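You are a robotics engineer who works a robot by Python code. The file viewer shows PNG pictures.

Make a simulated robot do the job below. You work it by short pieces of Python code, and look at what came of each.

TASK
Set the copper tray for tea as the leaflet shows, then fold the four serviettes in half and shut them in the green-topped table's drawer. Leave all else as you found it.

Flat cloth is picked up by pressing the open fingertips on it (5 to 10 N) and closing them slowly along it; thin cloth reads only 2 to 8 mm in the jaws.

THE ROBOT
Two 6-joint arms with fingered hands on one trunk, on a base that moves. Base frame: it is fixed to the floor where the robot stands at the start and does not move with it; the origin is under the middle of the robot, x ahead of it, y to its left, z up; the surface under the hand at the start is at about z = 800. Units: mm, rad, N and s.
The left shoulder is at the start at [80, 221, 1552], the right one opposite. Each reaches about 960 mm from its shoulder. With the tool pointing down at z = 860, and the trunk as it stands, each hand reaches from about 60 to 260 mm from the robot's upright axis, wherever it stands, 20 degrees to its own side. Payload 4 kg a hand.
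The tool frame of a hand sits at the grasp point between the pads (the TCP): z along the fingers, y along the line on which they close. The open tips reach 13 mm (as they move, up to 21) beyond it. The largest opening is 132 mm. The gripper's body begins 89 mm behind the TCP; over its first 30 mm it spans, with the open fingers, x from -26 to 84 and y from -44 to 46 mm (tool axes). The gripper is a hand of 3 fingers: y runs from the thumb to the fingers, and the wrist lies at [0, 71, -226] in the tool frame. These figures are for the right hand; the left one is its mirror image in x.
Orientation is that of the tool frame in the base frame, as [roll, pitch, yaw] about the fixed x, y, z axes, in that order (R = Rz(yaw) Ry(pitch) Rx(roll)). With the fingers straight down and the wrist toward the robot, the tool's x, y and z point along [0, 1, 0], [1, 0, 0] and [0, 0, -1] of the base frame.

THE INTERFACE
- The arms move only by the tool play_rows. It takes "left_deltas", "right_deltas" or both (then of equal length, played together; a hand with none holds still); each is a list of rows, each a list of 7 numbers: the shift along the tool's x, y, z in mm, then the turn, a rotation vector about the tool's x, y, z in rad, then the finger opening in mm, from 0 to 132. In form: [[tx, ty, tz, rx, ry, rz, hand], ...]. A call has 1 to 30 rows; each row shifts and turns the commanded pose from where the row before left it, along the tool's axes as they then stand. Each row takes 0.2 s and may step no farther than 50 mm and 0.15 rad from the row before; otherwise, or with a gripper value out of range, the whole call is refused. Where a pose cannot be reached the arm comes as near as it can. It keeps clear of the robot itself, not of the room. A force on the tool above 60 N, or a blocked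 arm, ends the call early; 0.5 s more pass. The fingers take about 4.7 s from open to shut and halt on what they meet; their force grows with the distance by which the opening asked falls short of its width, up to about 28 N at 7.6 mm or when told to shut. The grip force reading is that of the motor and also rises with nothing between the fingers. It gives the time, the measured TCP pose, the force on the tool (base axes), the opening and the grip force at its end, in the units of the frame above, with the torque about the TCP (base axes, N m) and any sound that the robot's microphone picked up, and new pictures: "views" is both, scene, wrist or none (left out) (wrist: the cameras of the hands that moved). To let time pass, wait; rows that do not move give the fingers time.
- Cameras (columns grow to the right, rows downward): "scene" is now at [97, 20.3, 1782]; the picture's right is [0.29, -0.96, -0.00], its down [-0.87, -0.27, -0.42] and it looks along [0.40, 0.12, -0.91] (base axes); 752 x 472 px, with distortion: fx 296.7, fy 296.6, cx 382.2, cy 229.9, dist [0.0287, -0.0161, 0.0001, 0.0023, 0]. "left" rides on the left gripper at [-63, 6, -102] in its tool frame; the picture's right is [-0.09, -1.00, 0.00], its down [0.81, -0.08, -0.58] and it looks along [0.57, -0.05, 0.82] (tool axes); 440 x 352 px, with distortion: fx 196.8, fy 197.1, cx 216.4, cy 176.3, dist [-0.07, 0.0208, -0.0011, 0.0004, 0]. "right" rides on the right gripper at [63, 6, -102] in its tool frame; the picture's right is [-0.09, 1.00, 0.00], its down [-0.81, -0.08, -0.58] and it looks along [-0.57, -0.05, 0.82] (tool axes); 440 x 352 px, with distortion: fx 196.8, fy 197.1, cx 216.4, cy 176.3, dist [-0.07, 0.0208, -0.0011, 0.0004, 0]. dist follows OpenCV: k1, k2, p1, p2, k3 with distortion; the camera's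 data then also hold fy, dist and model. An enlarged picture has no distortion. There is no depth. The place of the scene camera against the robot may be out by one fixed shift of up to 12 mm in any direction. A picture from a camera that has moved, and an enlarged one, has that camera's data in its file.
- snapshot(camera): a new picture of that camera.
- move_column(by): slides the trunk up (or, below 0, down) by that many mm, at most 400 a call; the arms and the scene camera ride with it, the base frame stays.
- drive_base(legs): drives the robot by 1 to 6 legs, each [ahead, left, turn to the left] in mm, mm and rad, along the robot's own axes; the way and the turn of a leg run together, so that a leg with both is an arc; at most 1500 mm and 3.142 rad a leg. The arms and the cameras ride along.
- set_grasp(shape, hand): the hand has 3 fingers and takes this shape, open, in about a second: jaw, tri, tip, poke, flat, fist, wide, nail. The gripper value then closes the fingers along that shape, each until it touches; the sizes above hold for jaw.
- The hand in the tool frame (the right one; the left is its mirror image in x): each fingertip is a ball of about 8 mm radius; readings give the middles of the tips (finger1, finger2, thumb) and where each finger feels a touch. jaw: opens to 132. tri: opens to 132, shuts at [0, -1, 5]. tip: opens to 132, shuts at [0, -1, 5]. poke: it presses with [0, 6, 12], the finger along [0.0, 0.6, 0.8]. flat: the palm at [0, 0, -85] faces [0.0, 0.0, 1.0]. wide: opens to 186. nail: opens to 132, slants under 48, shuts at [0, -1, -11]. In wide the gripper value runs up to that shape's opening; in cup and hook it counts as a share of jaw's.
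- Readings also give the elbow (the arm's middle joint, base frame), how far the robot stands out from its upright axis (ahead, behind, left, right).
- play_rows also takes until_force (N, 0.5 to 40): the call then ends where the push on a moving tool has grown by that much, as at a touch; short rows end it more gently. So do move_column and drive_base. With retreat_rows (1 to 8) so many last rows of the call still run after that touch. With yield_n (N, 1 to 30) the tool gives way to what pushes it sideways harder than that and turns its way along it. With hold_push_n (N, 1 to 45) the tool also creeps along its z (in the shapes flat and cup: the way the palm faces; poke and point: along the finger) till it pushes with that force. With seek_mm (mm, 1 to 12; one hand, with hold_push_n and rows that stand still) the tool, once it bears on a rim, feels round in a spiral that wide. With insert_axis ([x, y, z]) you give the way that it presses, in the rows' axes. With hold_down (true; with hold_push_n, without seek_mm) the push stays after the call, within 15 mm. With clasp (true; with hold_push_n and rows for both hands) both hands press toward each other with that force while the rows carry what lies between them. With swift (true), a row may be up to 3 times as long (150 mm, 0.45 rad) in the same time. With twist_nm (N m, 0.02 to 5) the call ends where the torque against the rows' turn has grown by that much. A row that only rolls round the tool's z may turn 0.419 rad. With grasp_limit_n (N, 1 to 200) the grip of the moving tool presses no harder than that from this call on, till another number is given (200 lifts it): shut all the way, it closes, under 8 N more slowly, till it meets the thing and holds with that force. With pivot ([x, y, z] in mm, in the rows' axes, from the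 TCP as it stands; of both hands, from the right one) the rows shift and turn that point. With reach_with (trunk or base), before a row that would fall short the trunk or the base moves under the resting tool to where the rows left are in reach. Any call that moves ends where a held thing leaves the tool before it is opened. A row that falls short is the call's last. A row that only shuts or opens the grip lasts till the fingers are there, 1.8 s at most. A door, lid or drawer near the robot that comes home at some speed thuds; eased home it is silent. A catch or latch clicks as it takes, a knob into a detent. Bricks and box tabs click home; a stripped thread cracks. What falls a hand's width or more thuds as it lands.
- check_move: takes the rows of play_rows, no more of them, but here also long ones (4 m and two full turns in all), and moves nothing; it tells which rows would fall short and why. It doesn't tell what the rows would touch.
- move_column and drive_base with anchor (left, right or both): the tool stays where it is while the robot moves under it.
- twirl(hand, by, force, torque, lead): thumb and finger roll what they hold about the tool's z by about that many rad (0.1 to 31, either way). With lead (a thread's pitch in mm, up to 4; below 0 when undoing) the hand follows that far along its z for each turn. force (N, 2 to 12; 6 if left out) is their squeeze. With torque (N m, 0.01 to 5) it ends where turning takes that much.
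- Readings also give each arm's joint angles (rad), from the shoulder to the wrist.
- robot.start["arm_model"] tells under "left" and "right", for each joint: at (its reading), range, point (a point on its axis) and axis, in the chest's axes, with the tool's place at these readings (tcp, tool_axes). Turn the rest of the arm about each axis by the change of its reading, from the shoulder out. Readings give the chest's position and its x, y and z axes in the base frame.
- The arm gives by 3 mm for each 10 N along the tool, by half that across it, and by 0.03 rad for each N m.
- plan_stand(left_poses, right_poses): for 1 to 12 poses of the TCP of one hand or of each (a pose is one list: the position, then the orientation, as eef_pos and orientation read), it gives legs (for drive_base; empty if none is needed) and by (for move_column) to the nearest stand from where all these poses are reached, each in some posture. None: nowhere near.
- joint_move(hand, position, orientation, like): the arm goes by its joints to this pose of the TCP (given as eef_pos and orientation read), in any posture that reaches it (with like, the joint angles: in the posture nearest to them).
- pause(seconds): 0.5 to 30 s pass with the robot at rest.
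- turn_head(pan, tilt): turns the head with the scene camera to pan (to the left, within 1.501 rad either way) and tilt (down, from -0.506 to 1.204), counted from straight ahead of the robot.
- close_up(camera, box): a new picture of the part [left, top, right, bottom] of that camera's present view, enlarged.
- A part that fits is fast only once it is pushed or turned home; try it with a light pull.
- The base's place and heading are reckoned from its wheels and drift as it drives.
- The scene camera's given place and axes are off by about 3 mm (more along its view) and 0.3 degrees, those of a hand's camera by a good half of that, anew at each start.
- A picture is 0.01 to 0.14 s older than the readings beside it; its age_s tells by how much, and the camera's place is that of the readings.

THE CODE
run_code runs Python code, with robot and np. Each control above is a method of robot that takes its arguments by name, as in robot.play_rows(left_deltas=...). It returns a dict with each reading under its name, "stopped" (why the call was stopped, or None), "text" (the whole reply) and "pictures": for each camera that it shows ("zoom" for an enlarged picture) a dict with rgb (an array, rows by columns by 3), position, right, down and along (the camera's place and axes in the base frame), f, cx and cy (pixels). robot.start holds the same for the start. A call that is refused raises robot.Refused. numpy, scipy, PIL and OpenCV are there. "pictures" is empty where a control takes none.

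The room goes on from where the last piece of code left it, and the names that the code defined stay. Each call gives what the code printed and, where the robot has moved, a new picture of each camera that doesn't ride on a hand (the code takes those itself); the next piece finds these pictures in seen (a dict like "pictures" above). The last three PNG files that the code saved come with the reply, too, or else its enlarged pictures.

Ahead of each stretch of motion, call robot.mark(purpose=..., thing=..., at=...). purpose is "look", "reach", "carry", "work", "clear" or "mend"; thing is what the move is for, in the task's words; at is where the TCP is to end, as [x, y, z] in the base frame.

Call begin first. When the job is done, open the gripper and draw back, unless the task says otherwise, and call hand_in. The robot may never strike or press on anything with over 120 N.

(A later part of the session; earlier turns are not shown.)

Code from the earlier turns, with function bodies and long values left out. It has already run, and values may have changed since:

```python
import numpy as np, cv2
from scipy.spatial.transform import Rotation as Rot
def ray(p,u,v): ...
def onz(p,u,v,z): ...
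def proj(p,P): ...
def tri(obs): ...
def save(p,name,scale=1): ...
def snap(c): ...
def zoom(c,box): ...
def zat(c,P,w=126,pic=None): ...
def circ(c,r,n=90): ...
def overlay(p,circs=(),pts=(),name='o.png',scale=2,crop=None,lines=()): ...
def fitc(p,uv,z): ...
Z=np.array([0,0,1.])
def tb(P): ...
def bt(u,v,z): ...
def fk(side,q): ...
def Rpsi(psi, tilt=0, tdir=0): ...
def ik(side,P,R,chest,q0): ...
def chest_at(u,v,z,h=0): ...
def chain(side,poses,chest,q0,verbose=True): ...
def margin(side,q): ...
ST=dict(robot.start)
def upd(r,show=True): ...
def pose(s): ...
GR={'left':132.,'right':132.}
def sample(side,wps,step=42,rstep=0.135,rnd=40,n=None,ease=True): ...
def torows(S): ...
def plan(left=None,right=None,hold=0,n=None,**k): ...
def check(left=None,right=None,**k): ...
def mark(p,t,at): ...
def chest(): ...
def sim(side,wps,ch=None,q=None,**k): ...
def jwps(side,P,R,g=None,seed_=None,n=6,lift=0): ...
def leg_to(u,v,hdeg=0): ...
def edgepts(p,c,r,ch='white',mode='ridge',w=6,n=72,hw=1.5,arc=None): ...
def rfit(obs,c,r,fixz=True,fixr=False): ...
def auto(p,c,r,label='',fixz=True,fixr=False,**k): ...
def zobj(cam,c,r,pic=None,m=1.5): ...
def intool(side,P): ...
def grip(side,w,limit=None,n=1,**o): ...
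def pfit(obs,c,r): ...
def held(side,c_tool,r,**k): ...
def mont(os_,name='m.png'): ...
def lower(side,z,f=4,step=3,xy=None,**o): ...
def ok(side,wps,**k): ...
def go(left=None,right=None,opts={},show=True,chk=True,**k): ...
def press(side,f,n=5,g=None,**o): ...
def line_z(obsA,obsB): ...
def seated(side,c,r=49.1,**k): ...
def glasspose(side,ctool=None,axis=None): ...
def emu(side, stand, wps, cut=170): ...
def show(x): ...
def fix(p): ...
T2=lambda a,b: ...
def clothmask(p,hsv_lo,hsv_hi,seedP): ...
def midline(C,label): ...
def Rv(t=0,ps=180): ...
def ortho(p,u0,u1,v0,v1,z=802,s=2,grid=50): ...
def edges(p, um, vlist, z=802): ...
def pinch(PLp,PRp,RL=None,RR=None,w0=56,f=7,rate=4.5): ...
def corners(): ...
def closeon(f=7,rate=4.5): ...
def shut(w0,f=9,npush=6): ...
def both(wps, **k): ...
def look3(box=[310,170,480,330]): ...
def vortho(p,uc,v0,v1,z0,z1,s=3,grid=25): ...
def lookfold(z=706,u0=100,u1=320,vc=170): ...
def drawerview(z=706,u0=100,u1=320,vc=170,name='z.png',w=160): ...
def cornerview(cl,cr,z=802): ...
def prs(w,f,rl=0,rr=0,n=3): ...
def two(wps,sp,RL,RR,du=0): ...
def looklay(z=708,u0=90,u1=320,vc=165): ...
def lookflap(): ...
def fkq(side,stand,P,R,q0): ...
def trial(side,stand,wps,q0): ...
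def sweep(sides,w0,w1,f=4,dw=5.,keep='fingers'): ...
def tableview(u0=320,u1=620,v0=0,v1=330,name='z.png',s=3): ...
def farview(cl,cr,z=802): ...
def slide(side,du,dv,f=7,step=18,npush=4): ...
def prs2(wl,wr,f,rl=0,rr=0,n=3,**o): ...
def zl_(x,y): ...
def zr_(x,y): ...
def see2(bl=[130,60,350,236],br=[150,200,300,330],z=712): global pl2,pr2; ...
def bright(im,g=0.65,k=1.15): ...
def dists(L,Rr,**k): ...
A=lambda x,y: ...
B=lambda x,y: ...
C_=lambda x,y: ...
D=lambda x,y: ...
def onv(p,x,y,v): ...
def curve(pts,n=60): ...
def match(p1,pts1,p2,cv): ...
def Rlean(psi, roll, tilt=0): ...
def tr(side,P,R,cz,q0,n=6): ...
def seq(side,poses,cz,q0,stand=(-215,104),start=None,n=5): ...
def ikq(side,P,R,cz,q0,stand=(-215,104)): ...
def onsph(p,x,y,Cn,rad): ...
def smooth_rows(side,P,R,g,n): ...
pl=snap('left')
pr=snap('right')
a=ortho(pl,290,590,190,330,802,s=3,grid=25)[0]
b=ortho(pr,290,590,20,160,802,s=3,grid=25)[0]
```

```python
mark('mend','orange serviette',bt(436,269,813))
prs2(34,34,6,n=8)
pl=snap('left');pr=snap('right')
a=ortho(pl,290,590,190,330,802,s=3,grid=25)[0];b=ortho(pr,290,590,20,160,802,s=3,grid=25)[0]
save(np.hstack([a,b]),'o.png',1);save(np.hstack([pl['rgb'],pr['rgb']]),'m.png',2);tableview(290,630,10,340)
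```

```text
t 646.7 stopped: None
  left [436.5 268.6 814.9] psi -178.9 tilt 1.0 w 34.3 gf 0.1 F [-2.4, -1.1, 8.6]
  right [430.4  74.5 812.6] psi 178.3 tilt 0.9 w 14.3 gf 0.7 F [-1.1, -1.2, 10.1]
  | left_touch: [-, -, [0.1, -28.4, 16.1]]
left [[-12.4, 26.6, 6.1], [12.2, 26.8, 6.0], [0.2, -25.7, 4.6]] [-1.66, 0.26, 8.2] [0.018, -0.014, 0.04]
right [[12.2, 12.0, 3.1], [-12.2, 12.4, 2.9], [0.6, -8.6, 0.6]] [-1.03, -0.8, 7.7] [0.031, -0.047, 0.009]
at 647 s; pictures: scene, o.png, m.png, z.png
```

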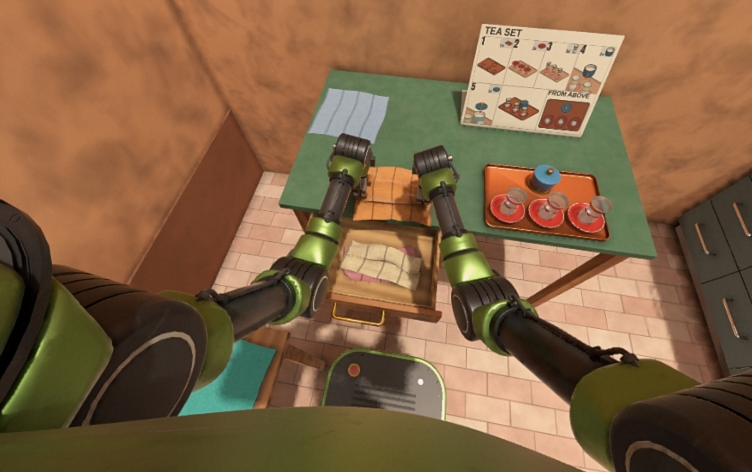

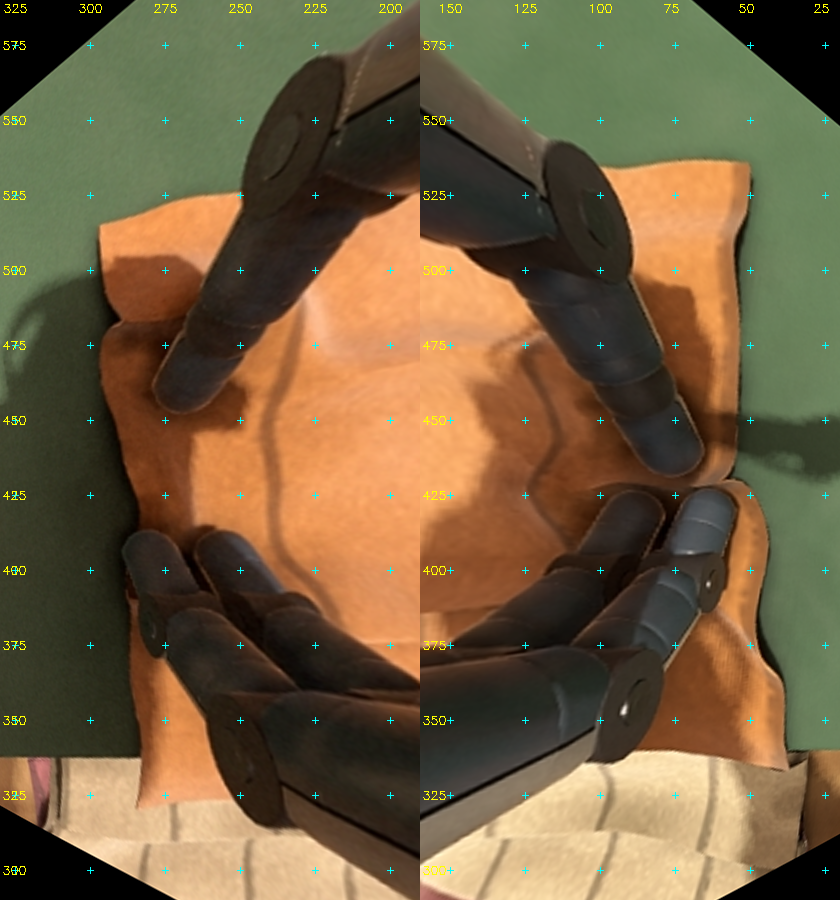

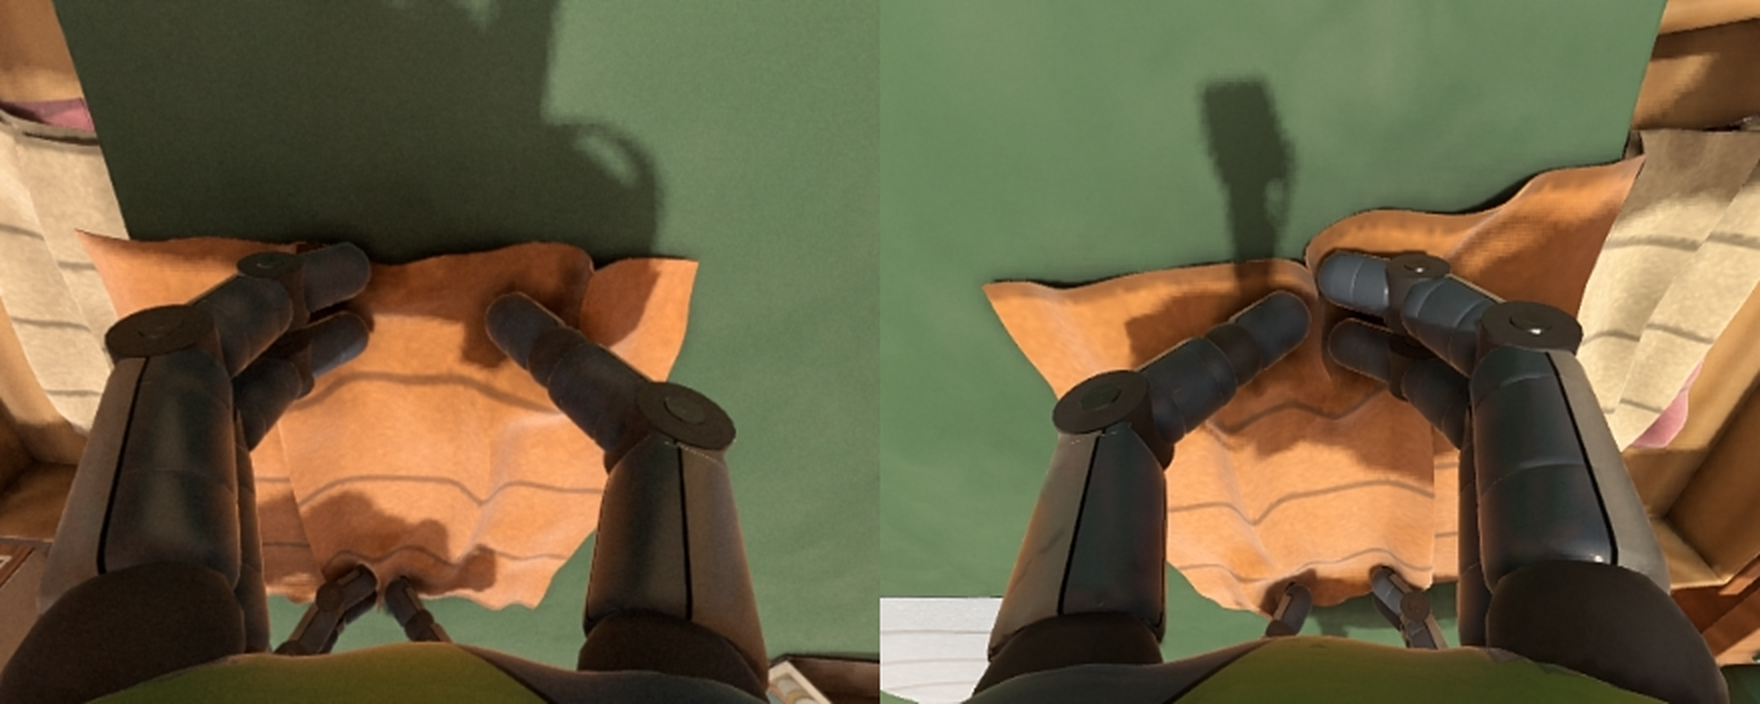

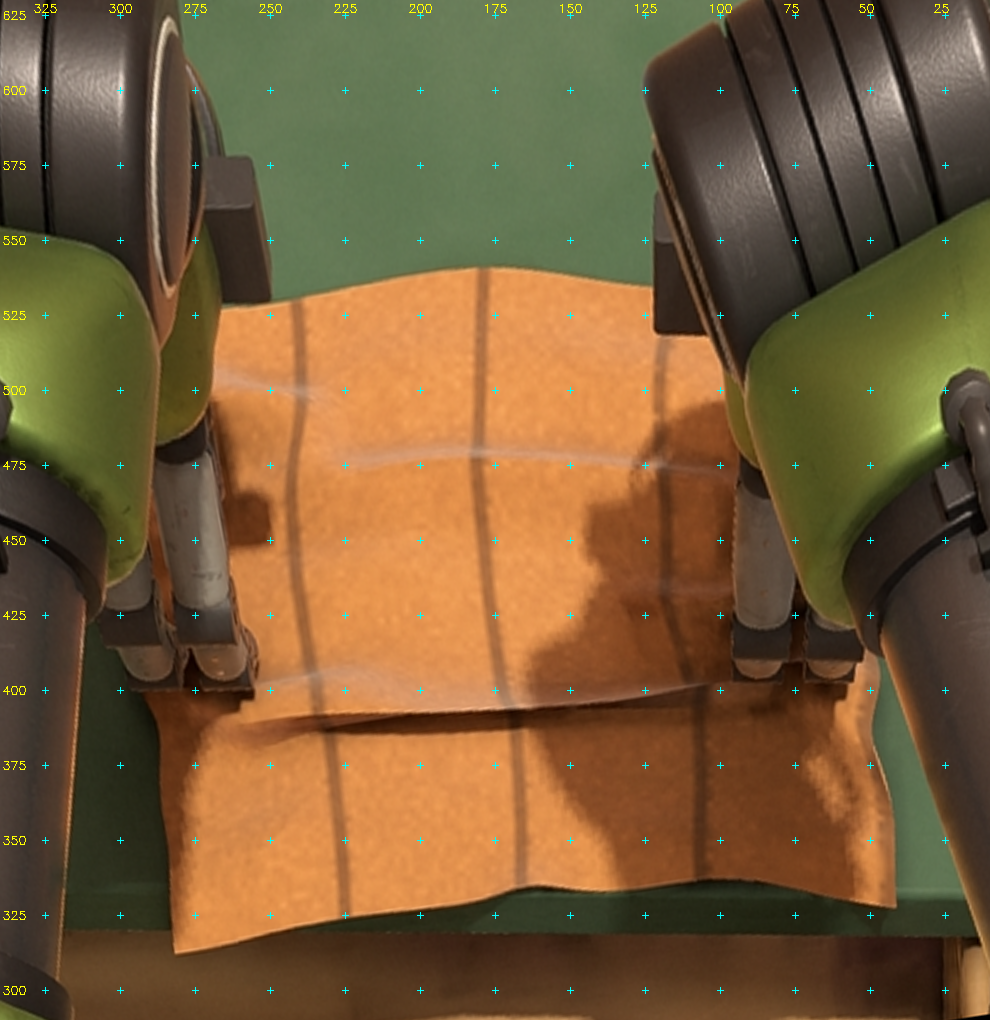

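```python
press('right',4,n=6,g=34);print(ST['right_fingertips'])
pl=snap('left');pr=snap('right')
a=ortho(pl,290,590,190,330,802,s=3,grid=25)[0];b=ortho(pr,290,590,20,160,802,s=3,grid=25)[0]
save(np.hstack([a,b]),'o.png',1);save(bright(np.hstack([zoom('left',[120,90,330,250])['rgb'],zoom('right',[110,90,320,250])['rgb']]),.75,1.05),'m.png',2);tableview(290,630,10,340)
```

```text
t 648.5 stopped: None
  left [437.1 268.9 815.3] psi -178.8 tilt 0.8 w 32.6 gf 0.1 F [-1.3, 0.0, 9.1]
  right [429.6  74.6 813.6] psi 178.3 tilt 1.1 w 13.6 gf 0.9 F [-2.2, -0.5, 5.5]
  | left_touch: [-, -, [-0.1, -30.3, 15.5]]
mean [-1.35, -0.55, 5.62] tq [0.02, -0.02, -0.01]
[[12.1, 13.0, 4.1], [-11.9, 13.6, 3.2], [0.5, -10.0, 2.0]]
at 649 s; pictures: scene, o.png, m.png, z.png
```

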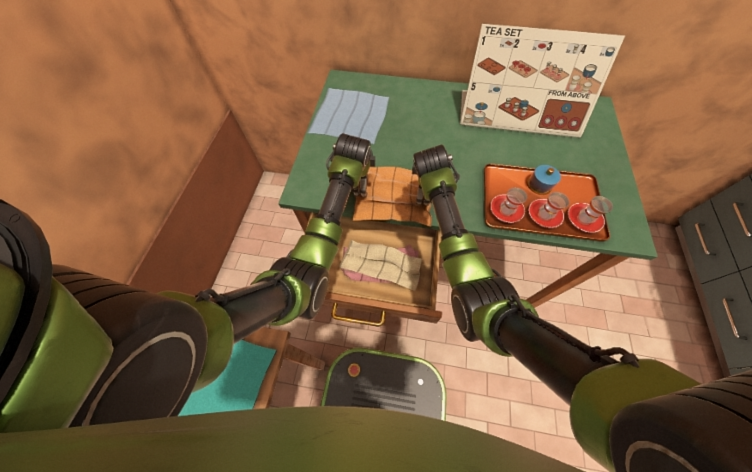

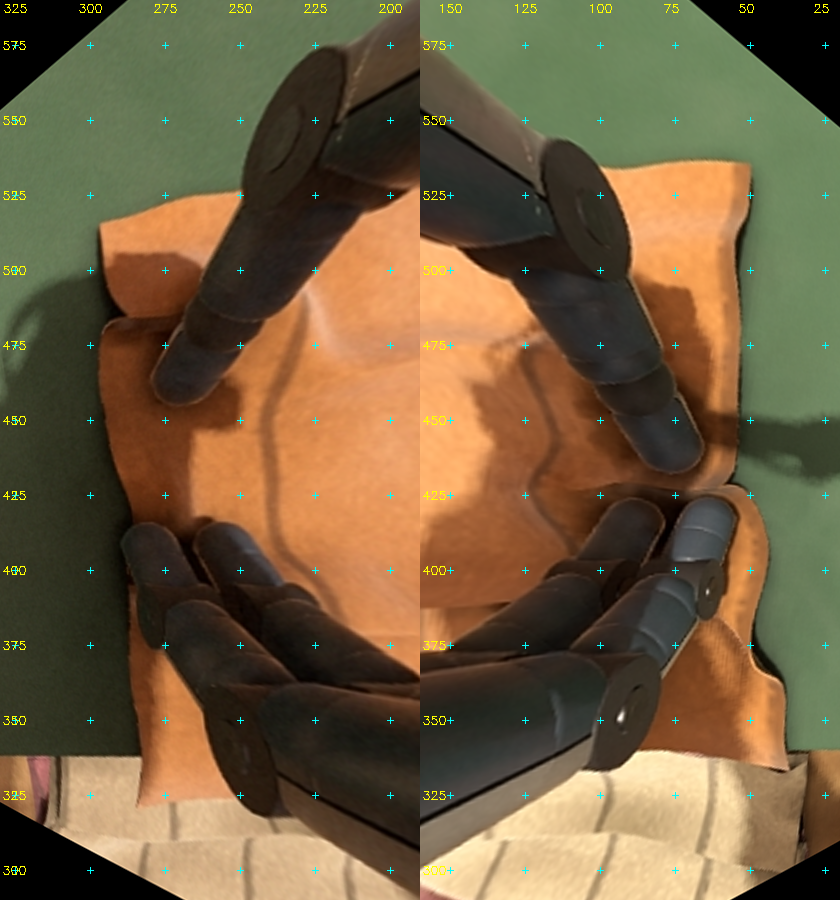

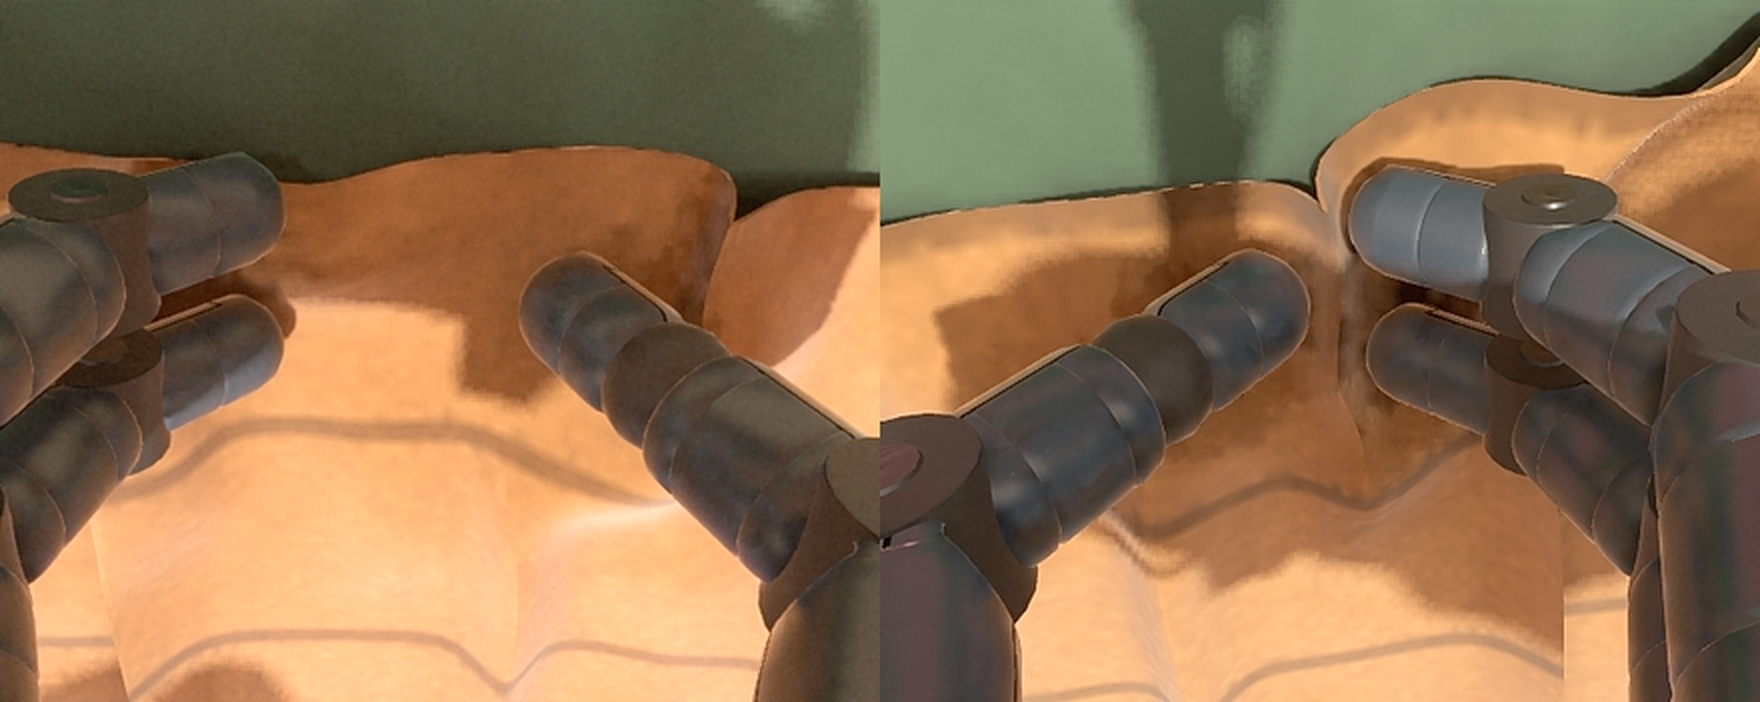

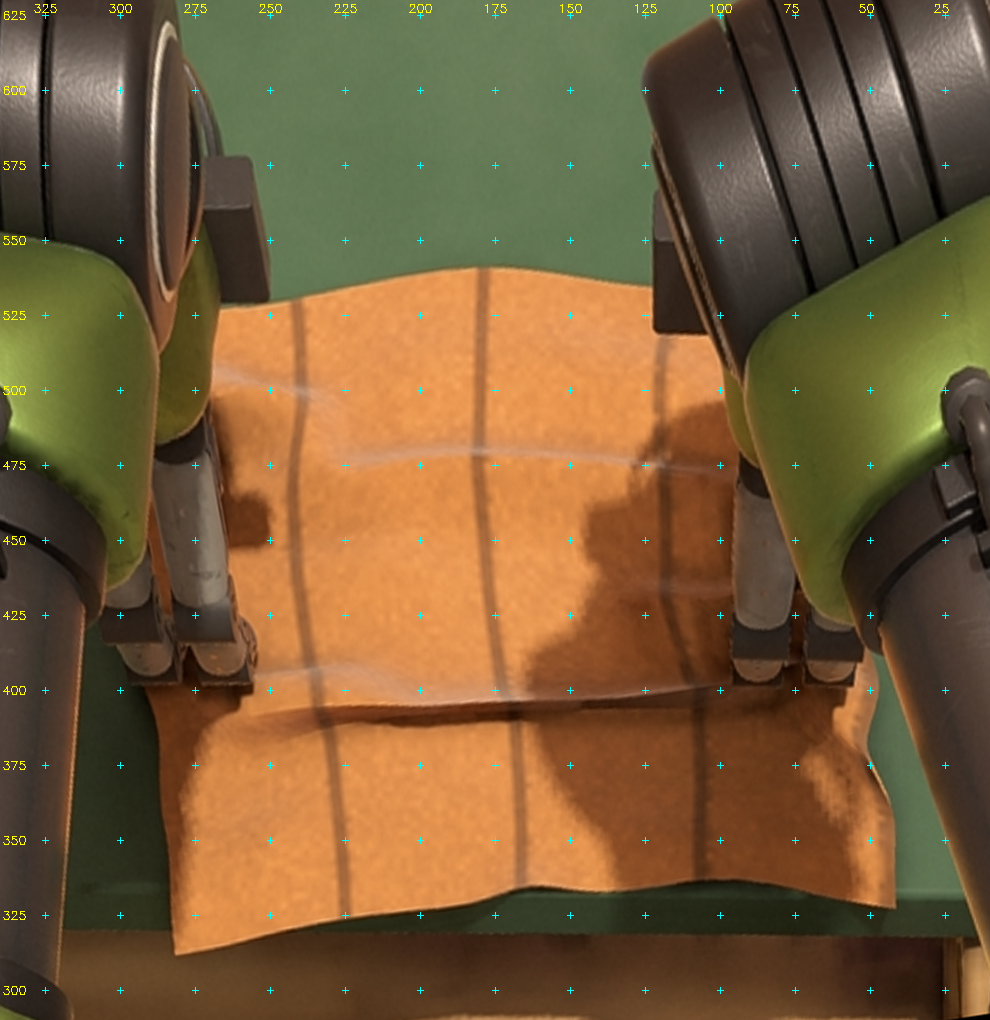

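```python
RL=pose('left')[1];RR=pose('right')[1]
RL=Rpsi(181,0)@Rot.from_rotvec([-0.019,0,0]).as_matrix();RR=Rpsi(178,0)@Rot.from_rotvec([-0.016,0,0]).as_matrix()
mark('mend','orange serviette',bt(425,268,815))
go([(bt(437,269,821),RL,32),(bt(425,268,821),RL,32)],[(bt(430,74.6,820),RR,16),(bt(437.5,75,820),RR,27)],step=7,rnd=2,hold=2)
go([(bt(425,268,816.5),RL,32)],[(bt(437.5,75,816.5),RR,27)],step=7)
prs2(32,27,8,n=4)
pl=snap('left');pr=snap('right')
a=ortho(pl,290,590,190,330,802,s=3,grid=25)[0];b=ortho(pr,290,590,20,160,802,s=3,grid=25)[0]
save(np.hstack([a,b]),'o.png',1);save(bright(np.hstack([zoom('left',[120,90,330,250])['rgb'],zoom('right',[110,90,320,250])['rgb']]),.75,1.05),'m.png',2)
```

```text
t 649.9 stopped: None
  left [424.6 268.3 815.8] psi -179.3 tilt 1.6 w 30.3 gf 0.0 F [0.7, 0.7, 0.2]
  right [437.8  75.3 817.4] psi 177.8 tilt 0.7 w 27.5 gf 0.0 F [-0.7, -0.5, 0.0]
t 650.7 stopped: None
  left [424.5 268.3 816.4] psi -178.8 tilt 1.2 w 30.3 gf 0.1 F [0.4, 0.1, 0.4]
  right [437.6  74.7 816.5] psi 178.1 tilt 1.3 w 27.5 gf 0.1 F [-0.1, -0.2, 0.3]
t 651.9 stopped: None
  left [424.8 267.8 814.3] psi -178.8 tilt 0.9 w 33.3 gf 0.0 F [-1.2, 1.3, 9.1]
  right [438.   75.1 814.5] psi 178.1 tilt 0.8 w 27.9 gf 0.0 F [-0.4, 0.8, 8.4]
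  | right_touch: [-, -, [1.8, -23.8, 13.1]]
left [[-12.3, 24.6, 5.0], [12.1, 23.2, 4.8], [0.0, -25.0, 3.6]] [-0.1, 0.97, 5.5] [0.101, 0.066, -0.018]
right [[12.0, 21.4, 5.3], [-11.5, 21.4, 4.5], [-0.3, -22.2, 3.8]] [-0.4, -0.12, 5.35] [0.149, -0.021, -0.001]
at 652 s; pictures: scene, o.png, m.png
```

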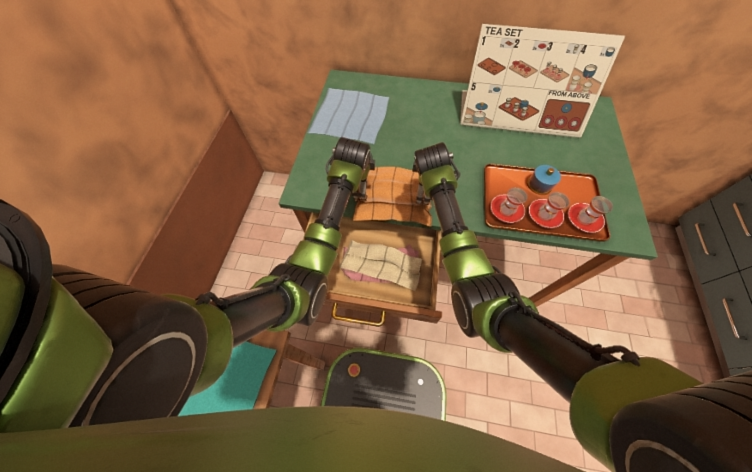

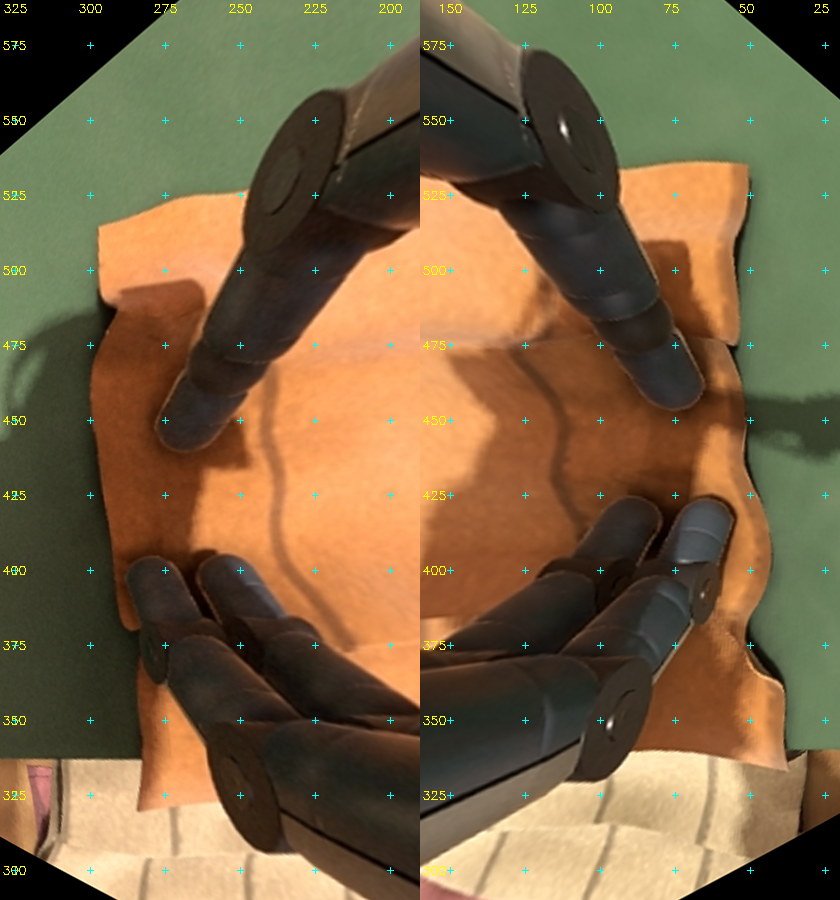

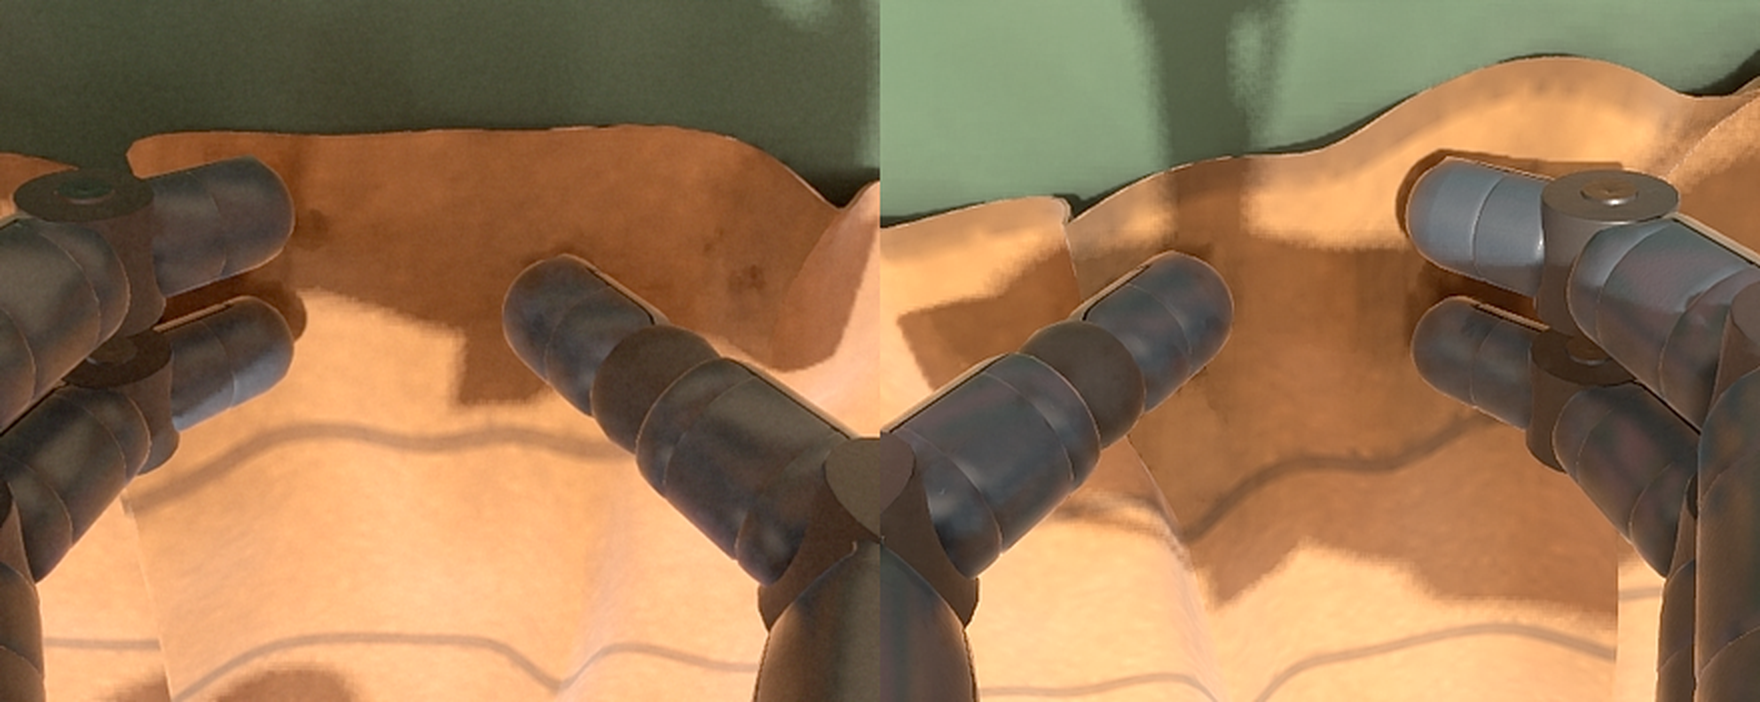

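```python
mark('work','orange serviette',bt(425,268,814))
prs2(32,27,8,rl=0.007,rr=0.011,n=3)
prs2(0,0,8,n=2)
pl=snap('left');pr=snap('right')
a=ortho(pl,290,590,190,330,802,s=3,grid=25)[0];b=ortho(pr,290,590,20,160,802,s=3,grid=25)[0]
save(np.hstack([a,b]),'o.png',1);save(bright(np.hstack([zoom('left',[120,90,330,250])['rgb'],zoom('right',[110,90,320,250])['rgb']]),.75,1.05),'m.png',2);tableview(290,630,10,340)
```

```text
t 652.7 stopped: None
  left [424.8 267.8 814.6] psi -178.7 tilt 0.8 w 31.6 gf 0.1 F [-1.8, 1.4, 8.8]
  right [437.9  75.2 814.9] psi 178.1 tilt 0.4 w 26.2 gf 0.2 F [-2.4, 0.6, 8.4]
  | right_touch: [-, -, [2.2, -23.7, 14.6]]
left [[-12.3, 24.6, 5.0], [12.1, 23.2, 4.8], [-0.2, -24.8, 4.2]] [-1.61, 1.5, 8.39] [0.085, 0.028, -0.019]
right [[12.0, 21.4, 5.3], [-11.5, 21.4, 4.5], [-0.3, -22.2, 3.8]] [-1.52, -0.1, 9.1] [0.008, -0.012, 0.04]
t 655.1 stopped: None
  left [425.9 267.1 814.2] psi -178.8 tilt 0.7 w 2.4 gf 28.1 F [0.6, -0.9, 7.2]
  right [438.1  74.9 814.1] psi 178.2 tilt 0.5 w 1.0 gf 27.8 F [0.8, -0.1, 5.6]
left [[-12.8, 4.9, -0.5], [12.2, 2.1, 4.5], [0.4, -6.4, 3.5]] [1.23, -0.77, 6.1] [0.089, 0.118, 0.012]
right [[12.2, 11.0, 3.4], [-12.7, 7.8, 5.0], [-0.8, -4.6, 2.7]] [0.35, -0.36, 5.85] [0.043, -0.04, -0.0]
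at 655 s; pictures: scene, o.png, m.png, z.png
```

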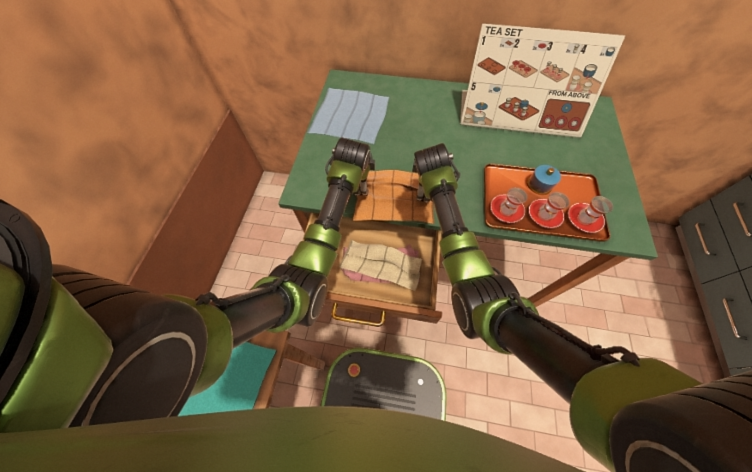

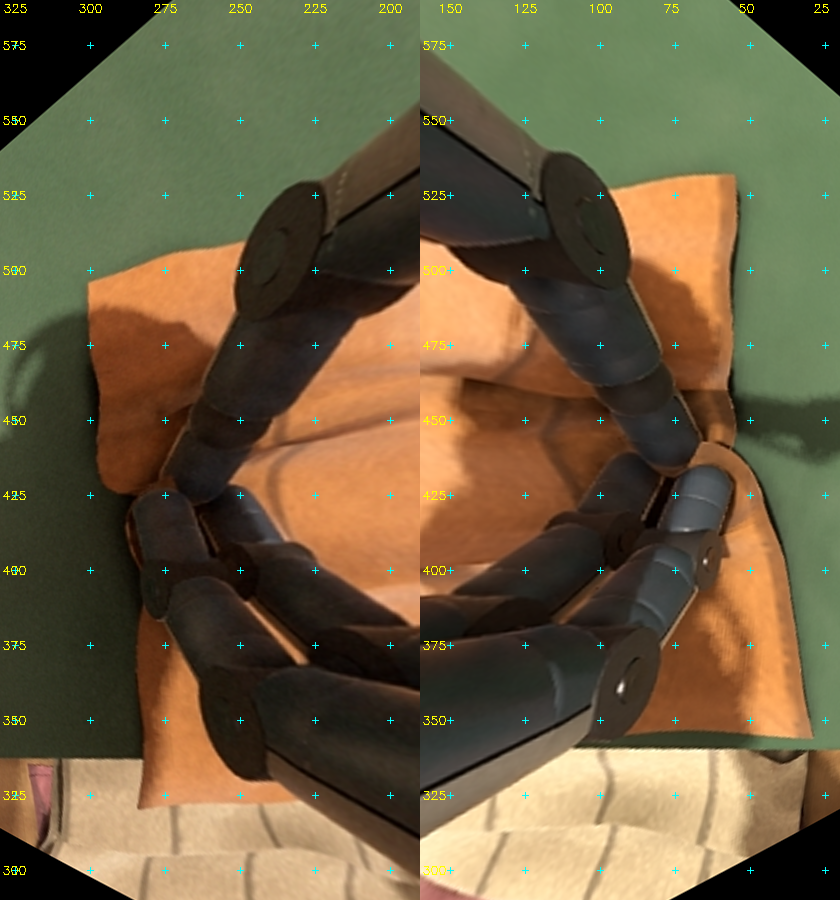

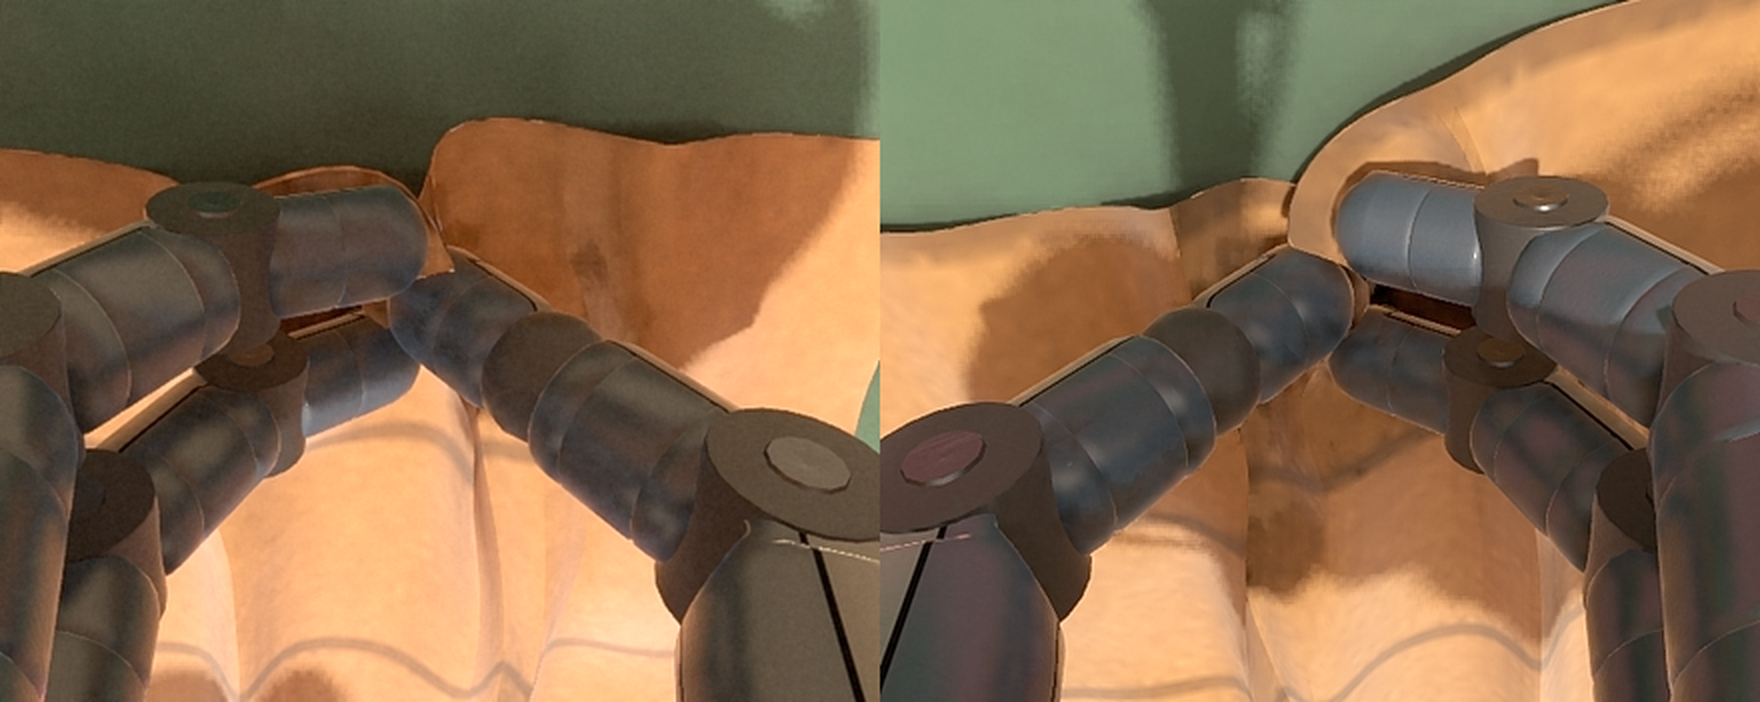

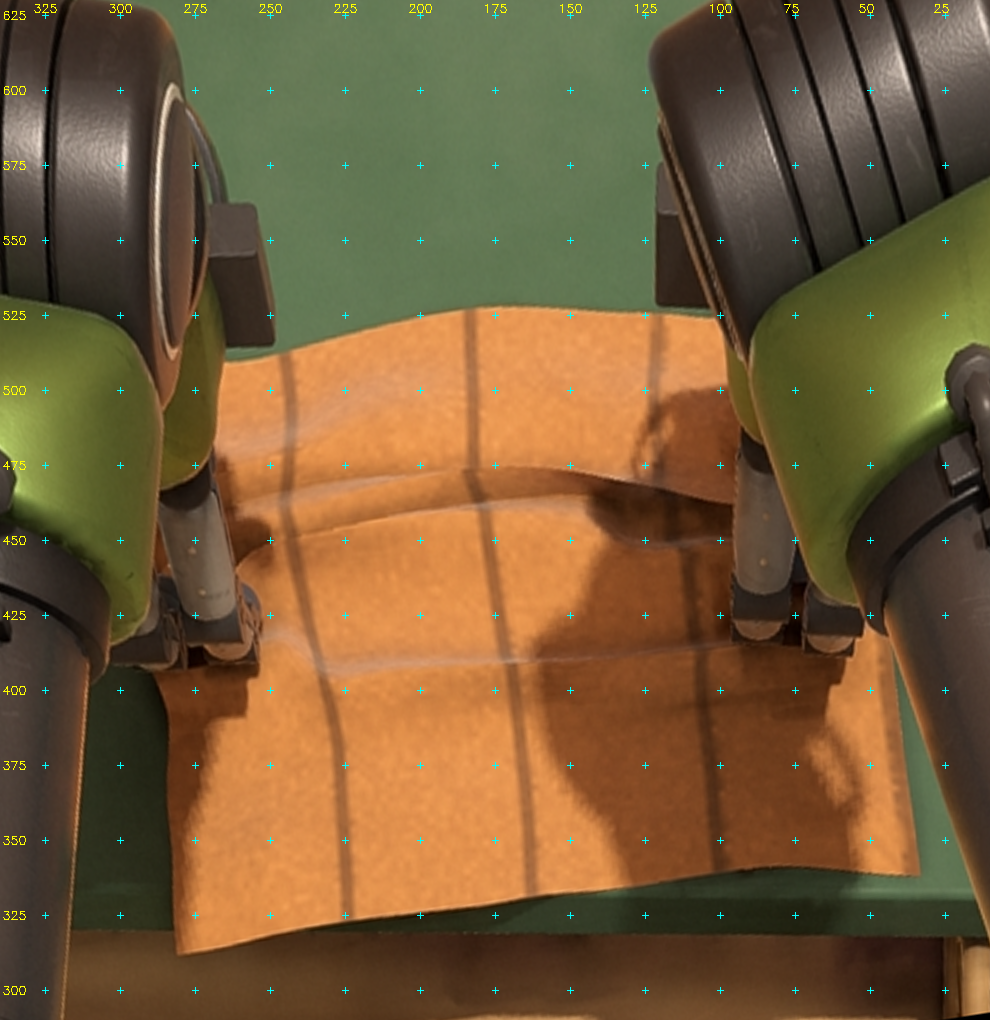

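```python
PL,RL=pose('left');PR,RR=pose('right')
mark('clear','orange serviette',bt(425,268,860))
go([(PL+3*Z,RL,0)],[(PR+3*Z,RR,0)],step=7)
r=robot.play_rows(left_deltas=[[0,0,0,0,0,0,22]],right_deltas=[[0,0,0,0,0,0,22]]);GR['left']=22;GR['right']=22;upd(r)
go([(bt(410,268,860),RL,22)],[(bt(420,68,860),RR,22)],step=25,hold=1)
pl=snap('left');pr=snap('right')
a=ortho(pl,290,590,190,330,802,s=3,grid=25)[0];b=ortho(pr,290,590,10,150,802,s=3,grid=25)[0]
save(np.hstack([a,b]),'o.png',1);save(np.hstack([pl['rgb'],pr['rgb']]),'m.png',2);tableview(290,630,10,340)
```

```text
t 655.9 stopped: None
  left [425.7 267.5 814.8] psi -178.7 tilt 0.7 w 2.4 gf 27.5 F [0.5, -0.7, 3.3]
  right [437.5  75.  814.3] psi 178.2 tilt 0.5 w 0.7 gf 27.8 F [0.3, -0.3, 1.8]
t 657.5 stopped: None
  left [425.3 267.7 815.3] psi -178.7 tilt 0.8 w 21.4 gf 0.0 F [-0.4, 0.8, 0.1]
  right [437.2  75.  815.2] psi 178.2 tilt 0.4 w 24.1 gf 0.1 F [-0.3, -0.7, 4.3]
t 658.6 stopped: None
  left [409.6 267.7 857.2] psi -178.8 tilt 0.9 w 21.1 gf 0.0 F [0.0, 0.6, -0.5]
  right [420.4  67.3 857.4] psi 178.1 tilt 0.5 w 22.1 gf 0.1 F [-0.3, -0.5, 0.0]
at 659 s; pictures: scene, o.png, m.png, z.png
```

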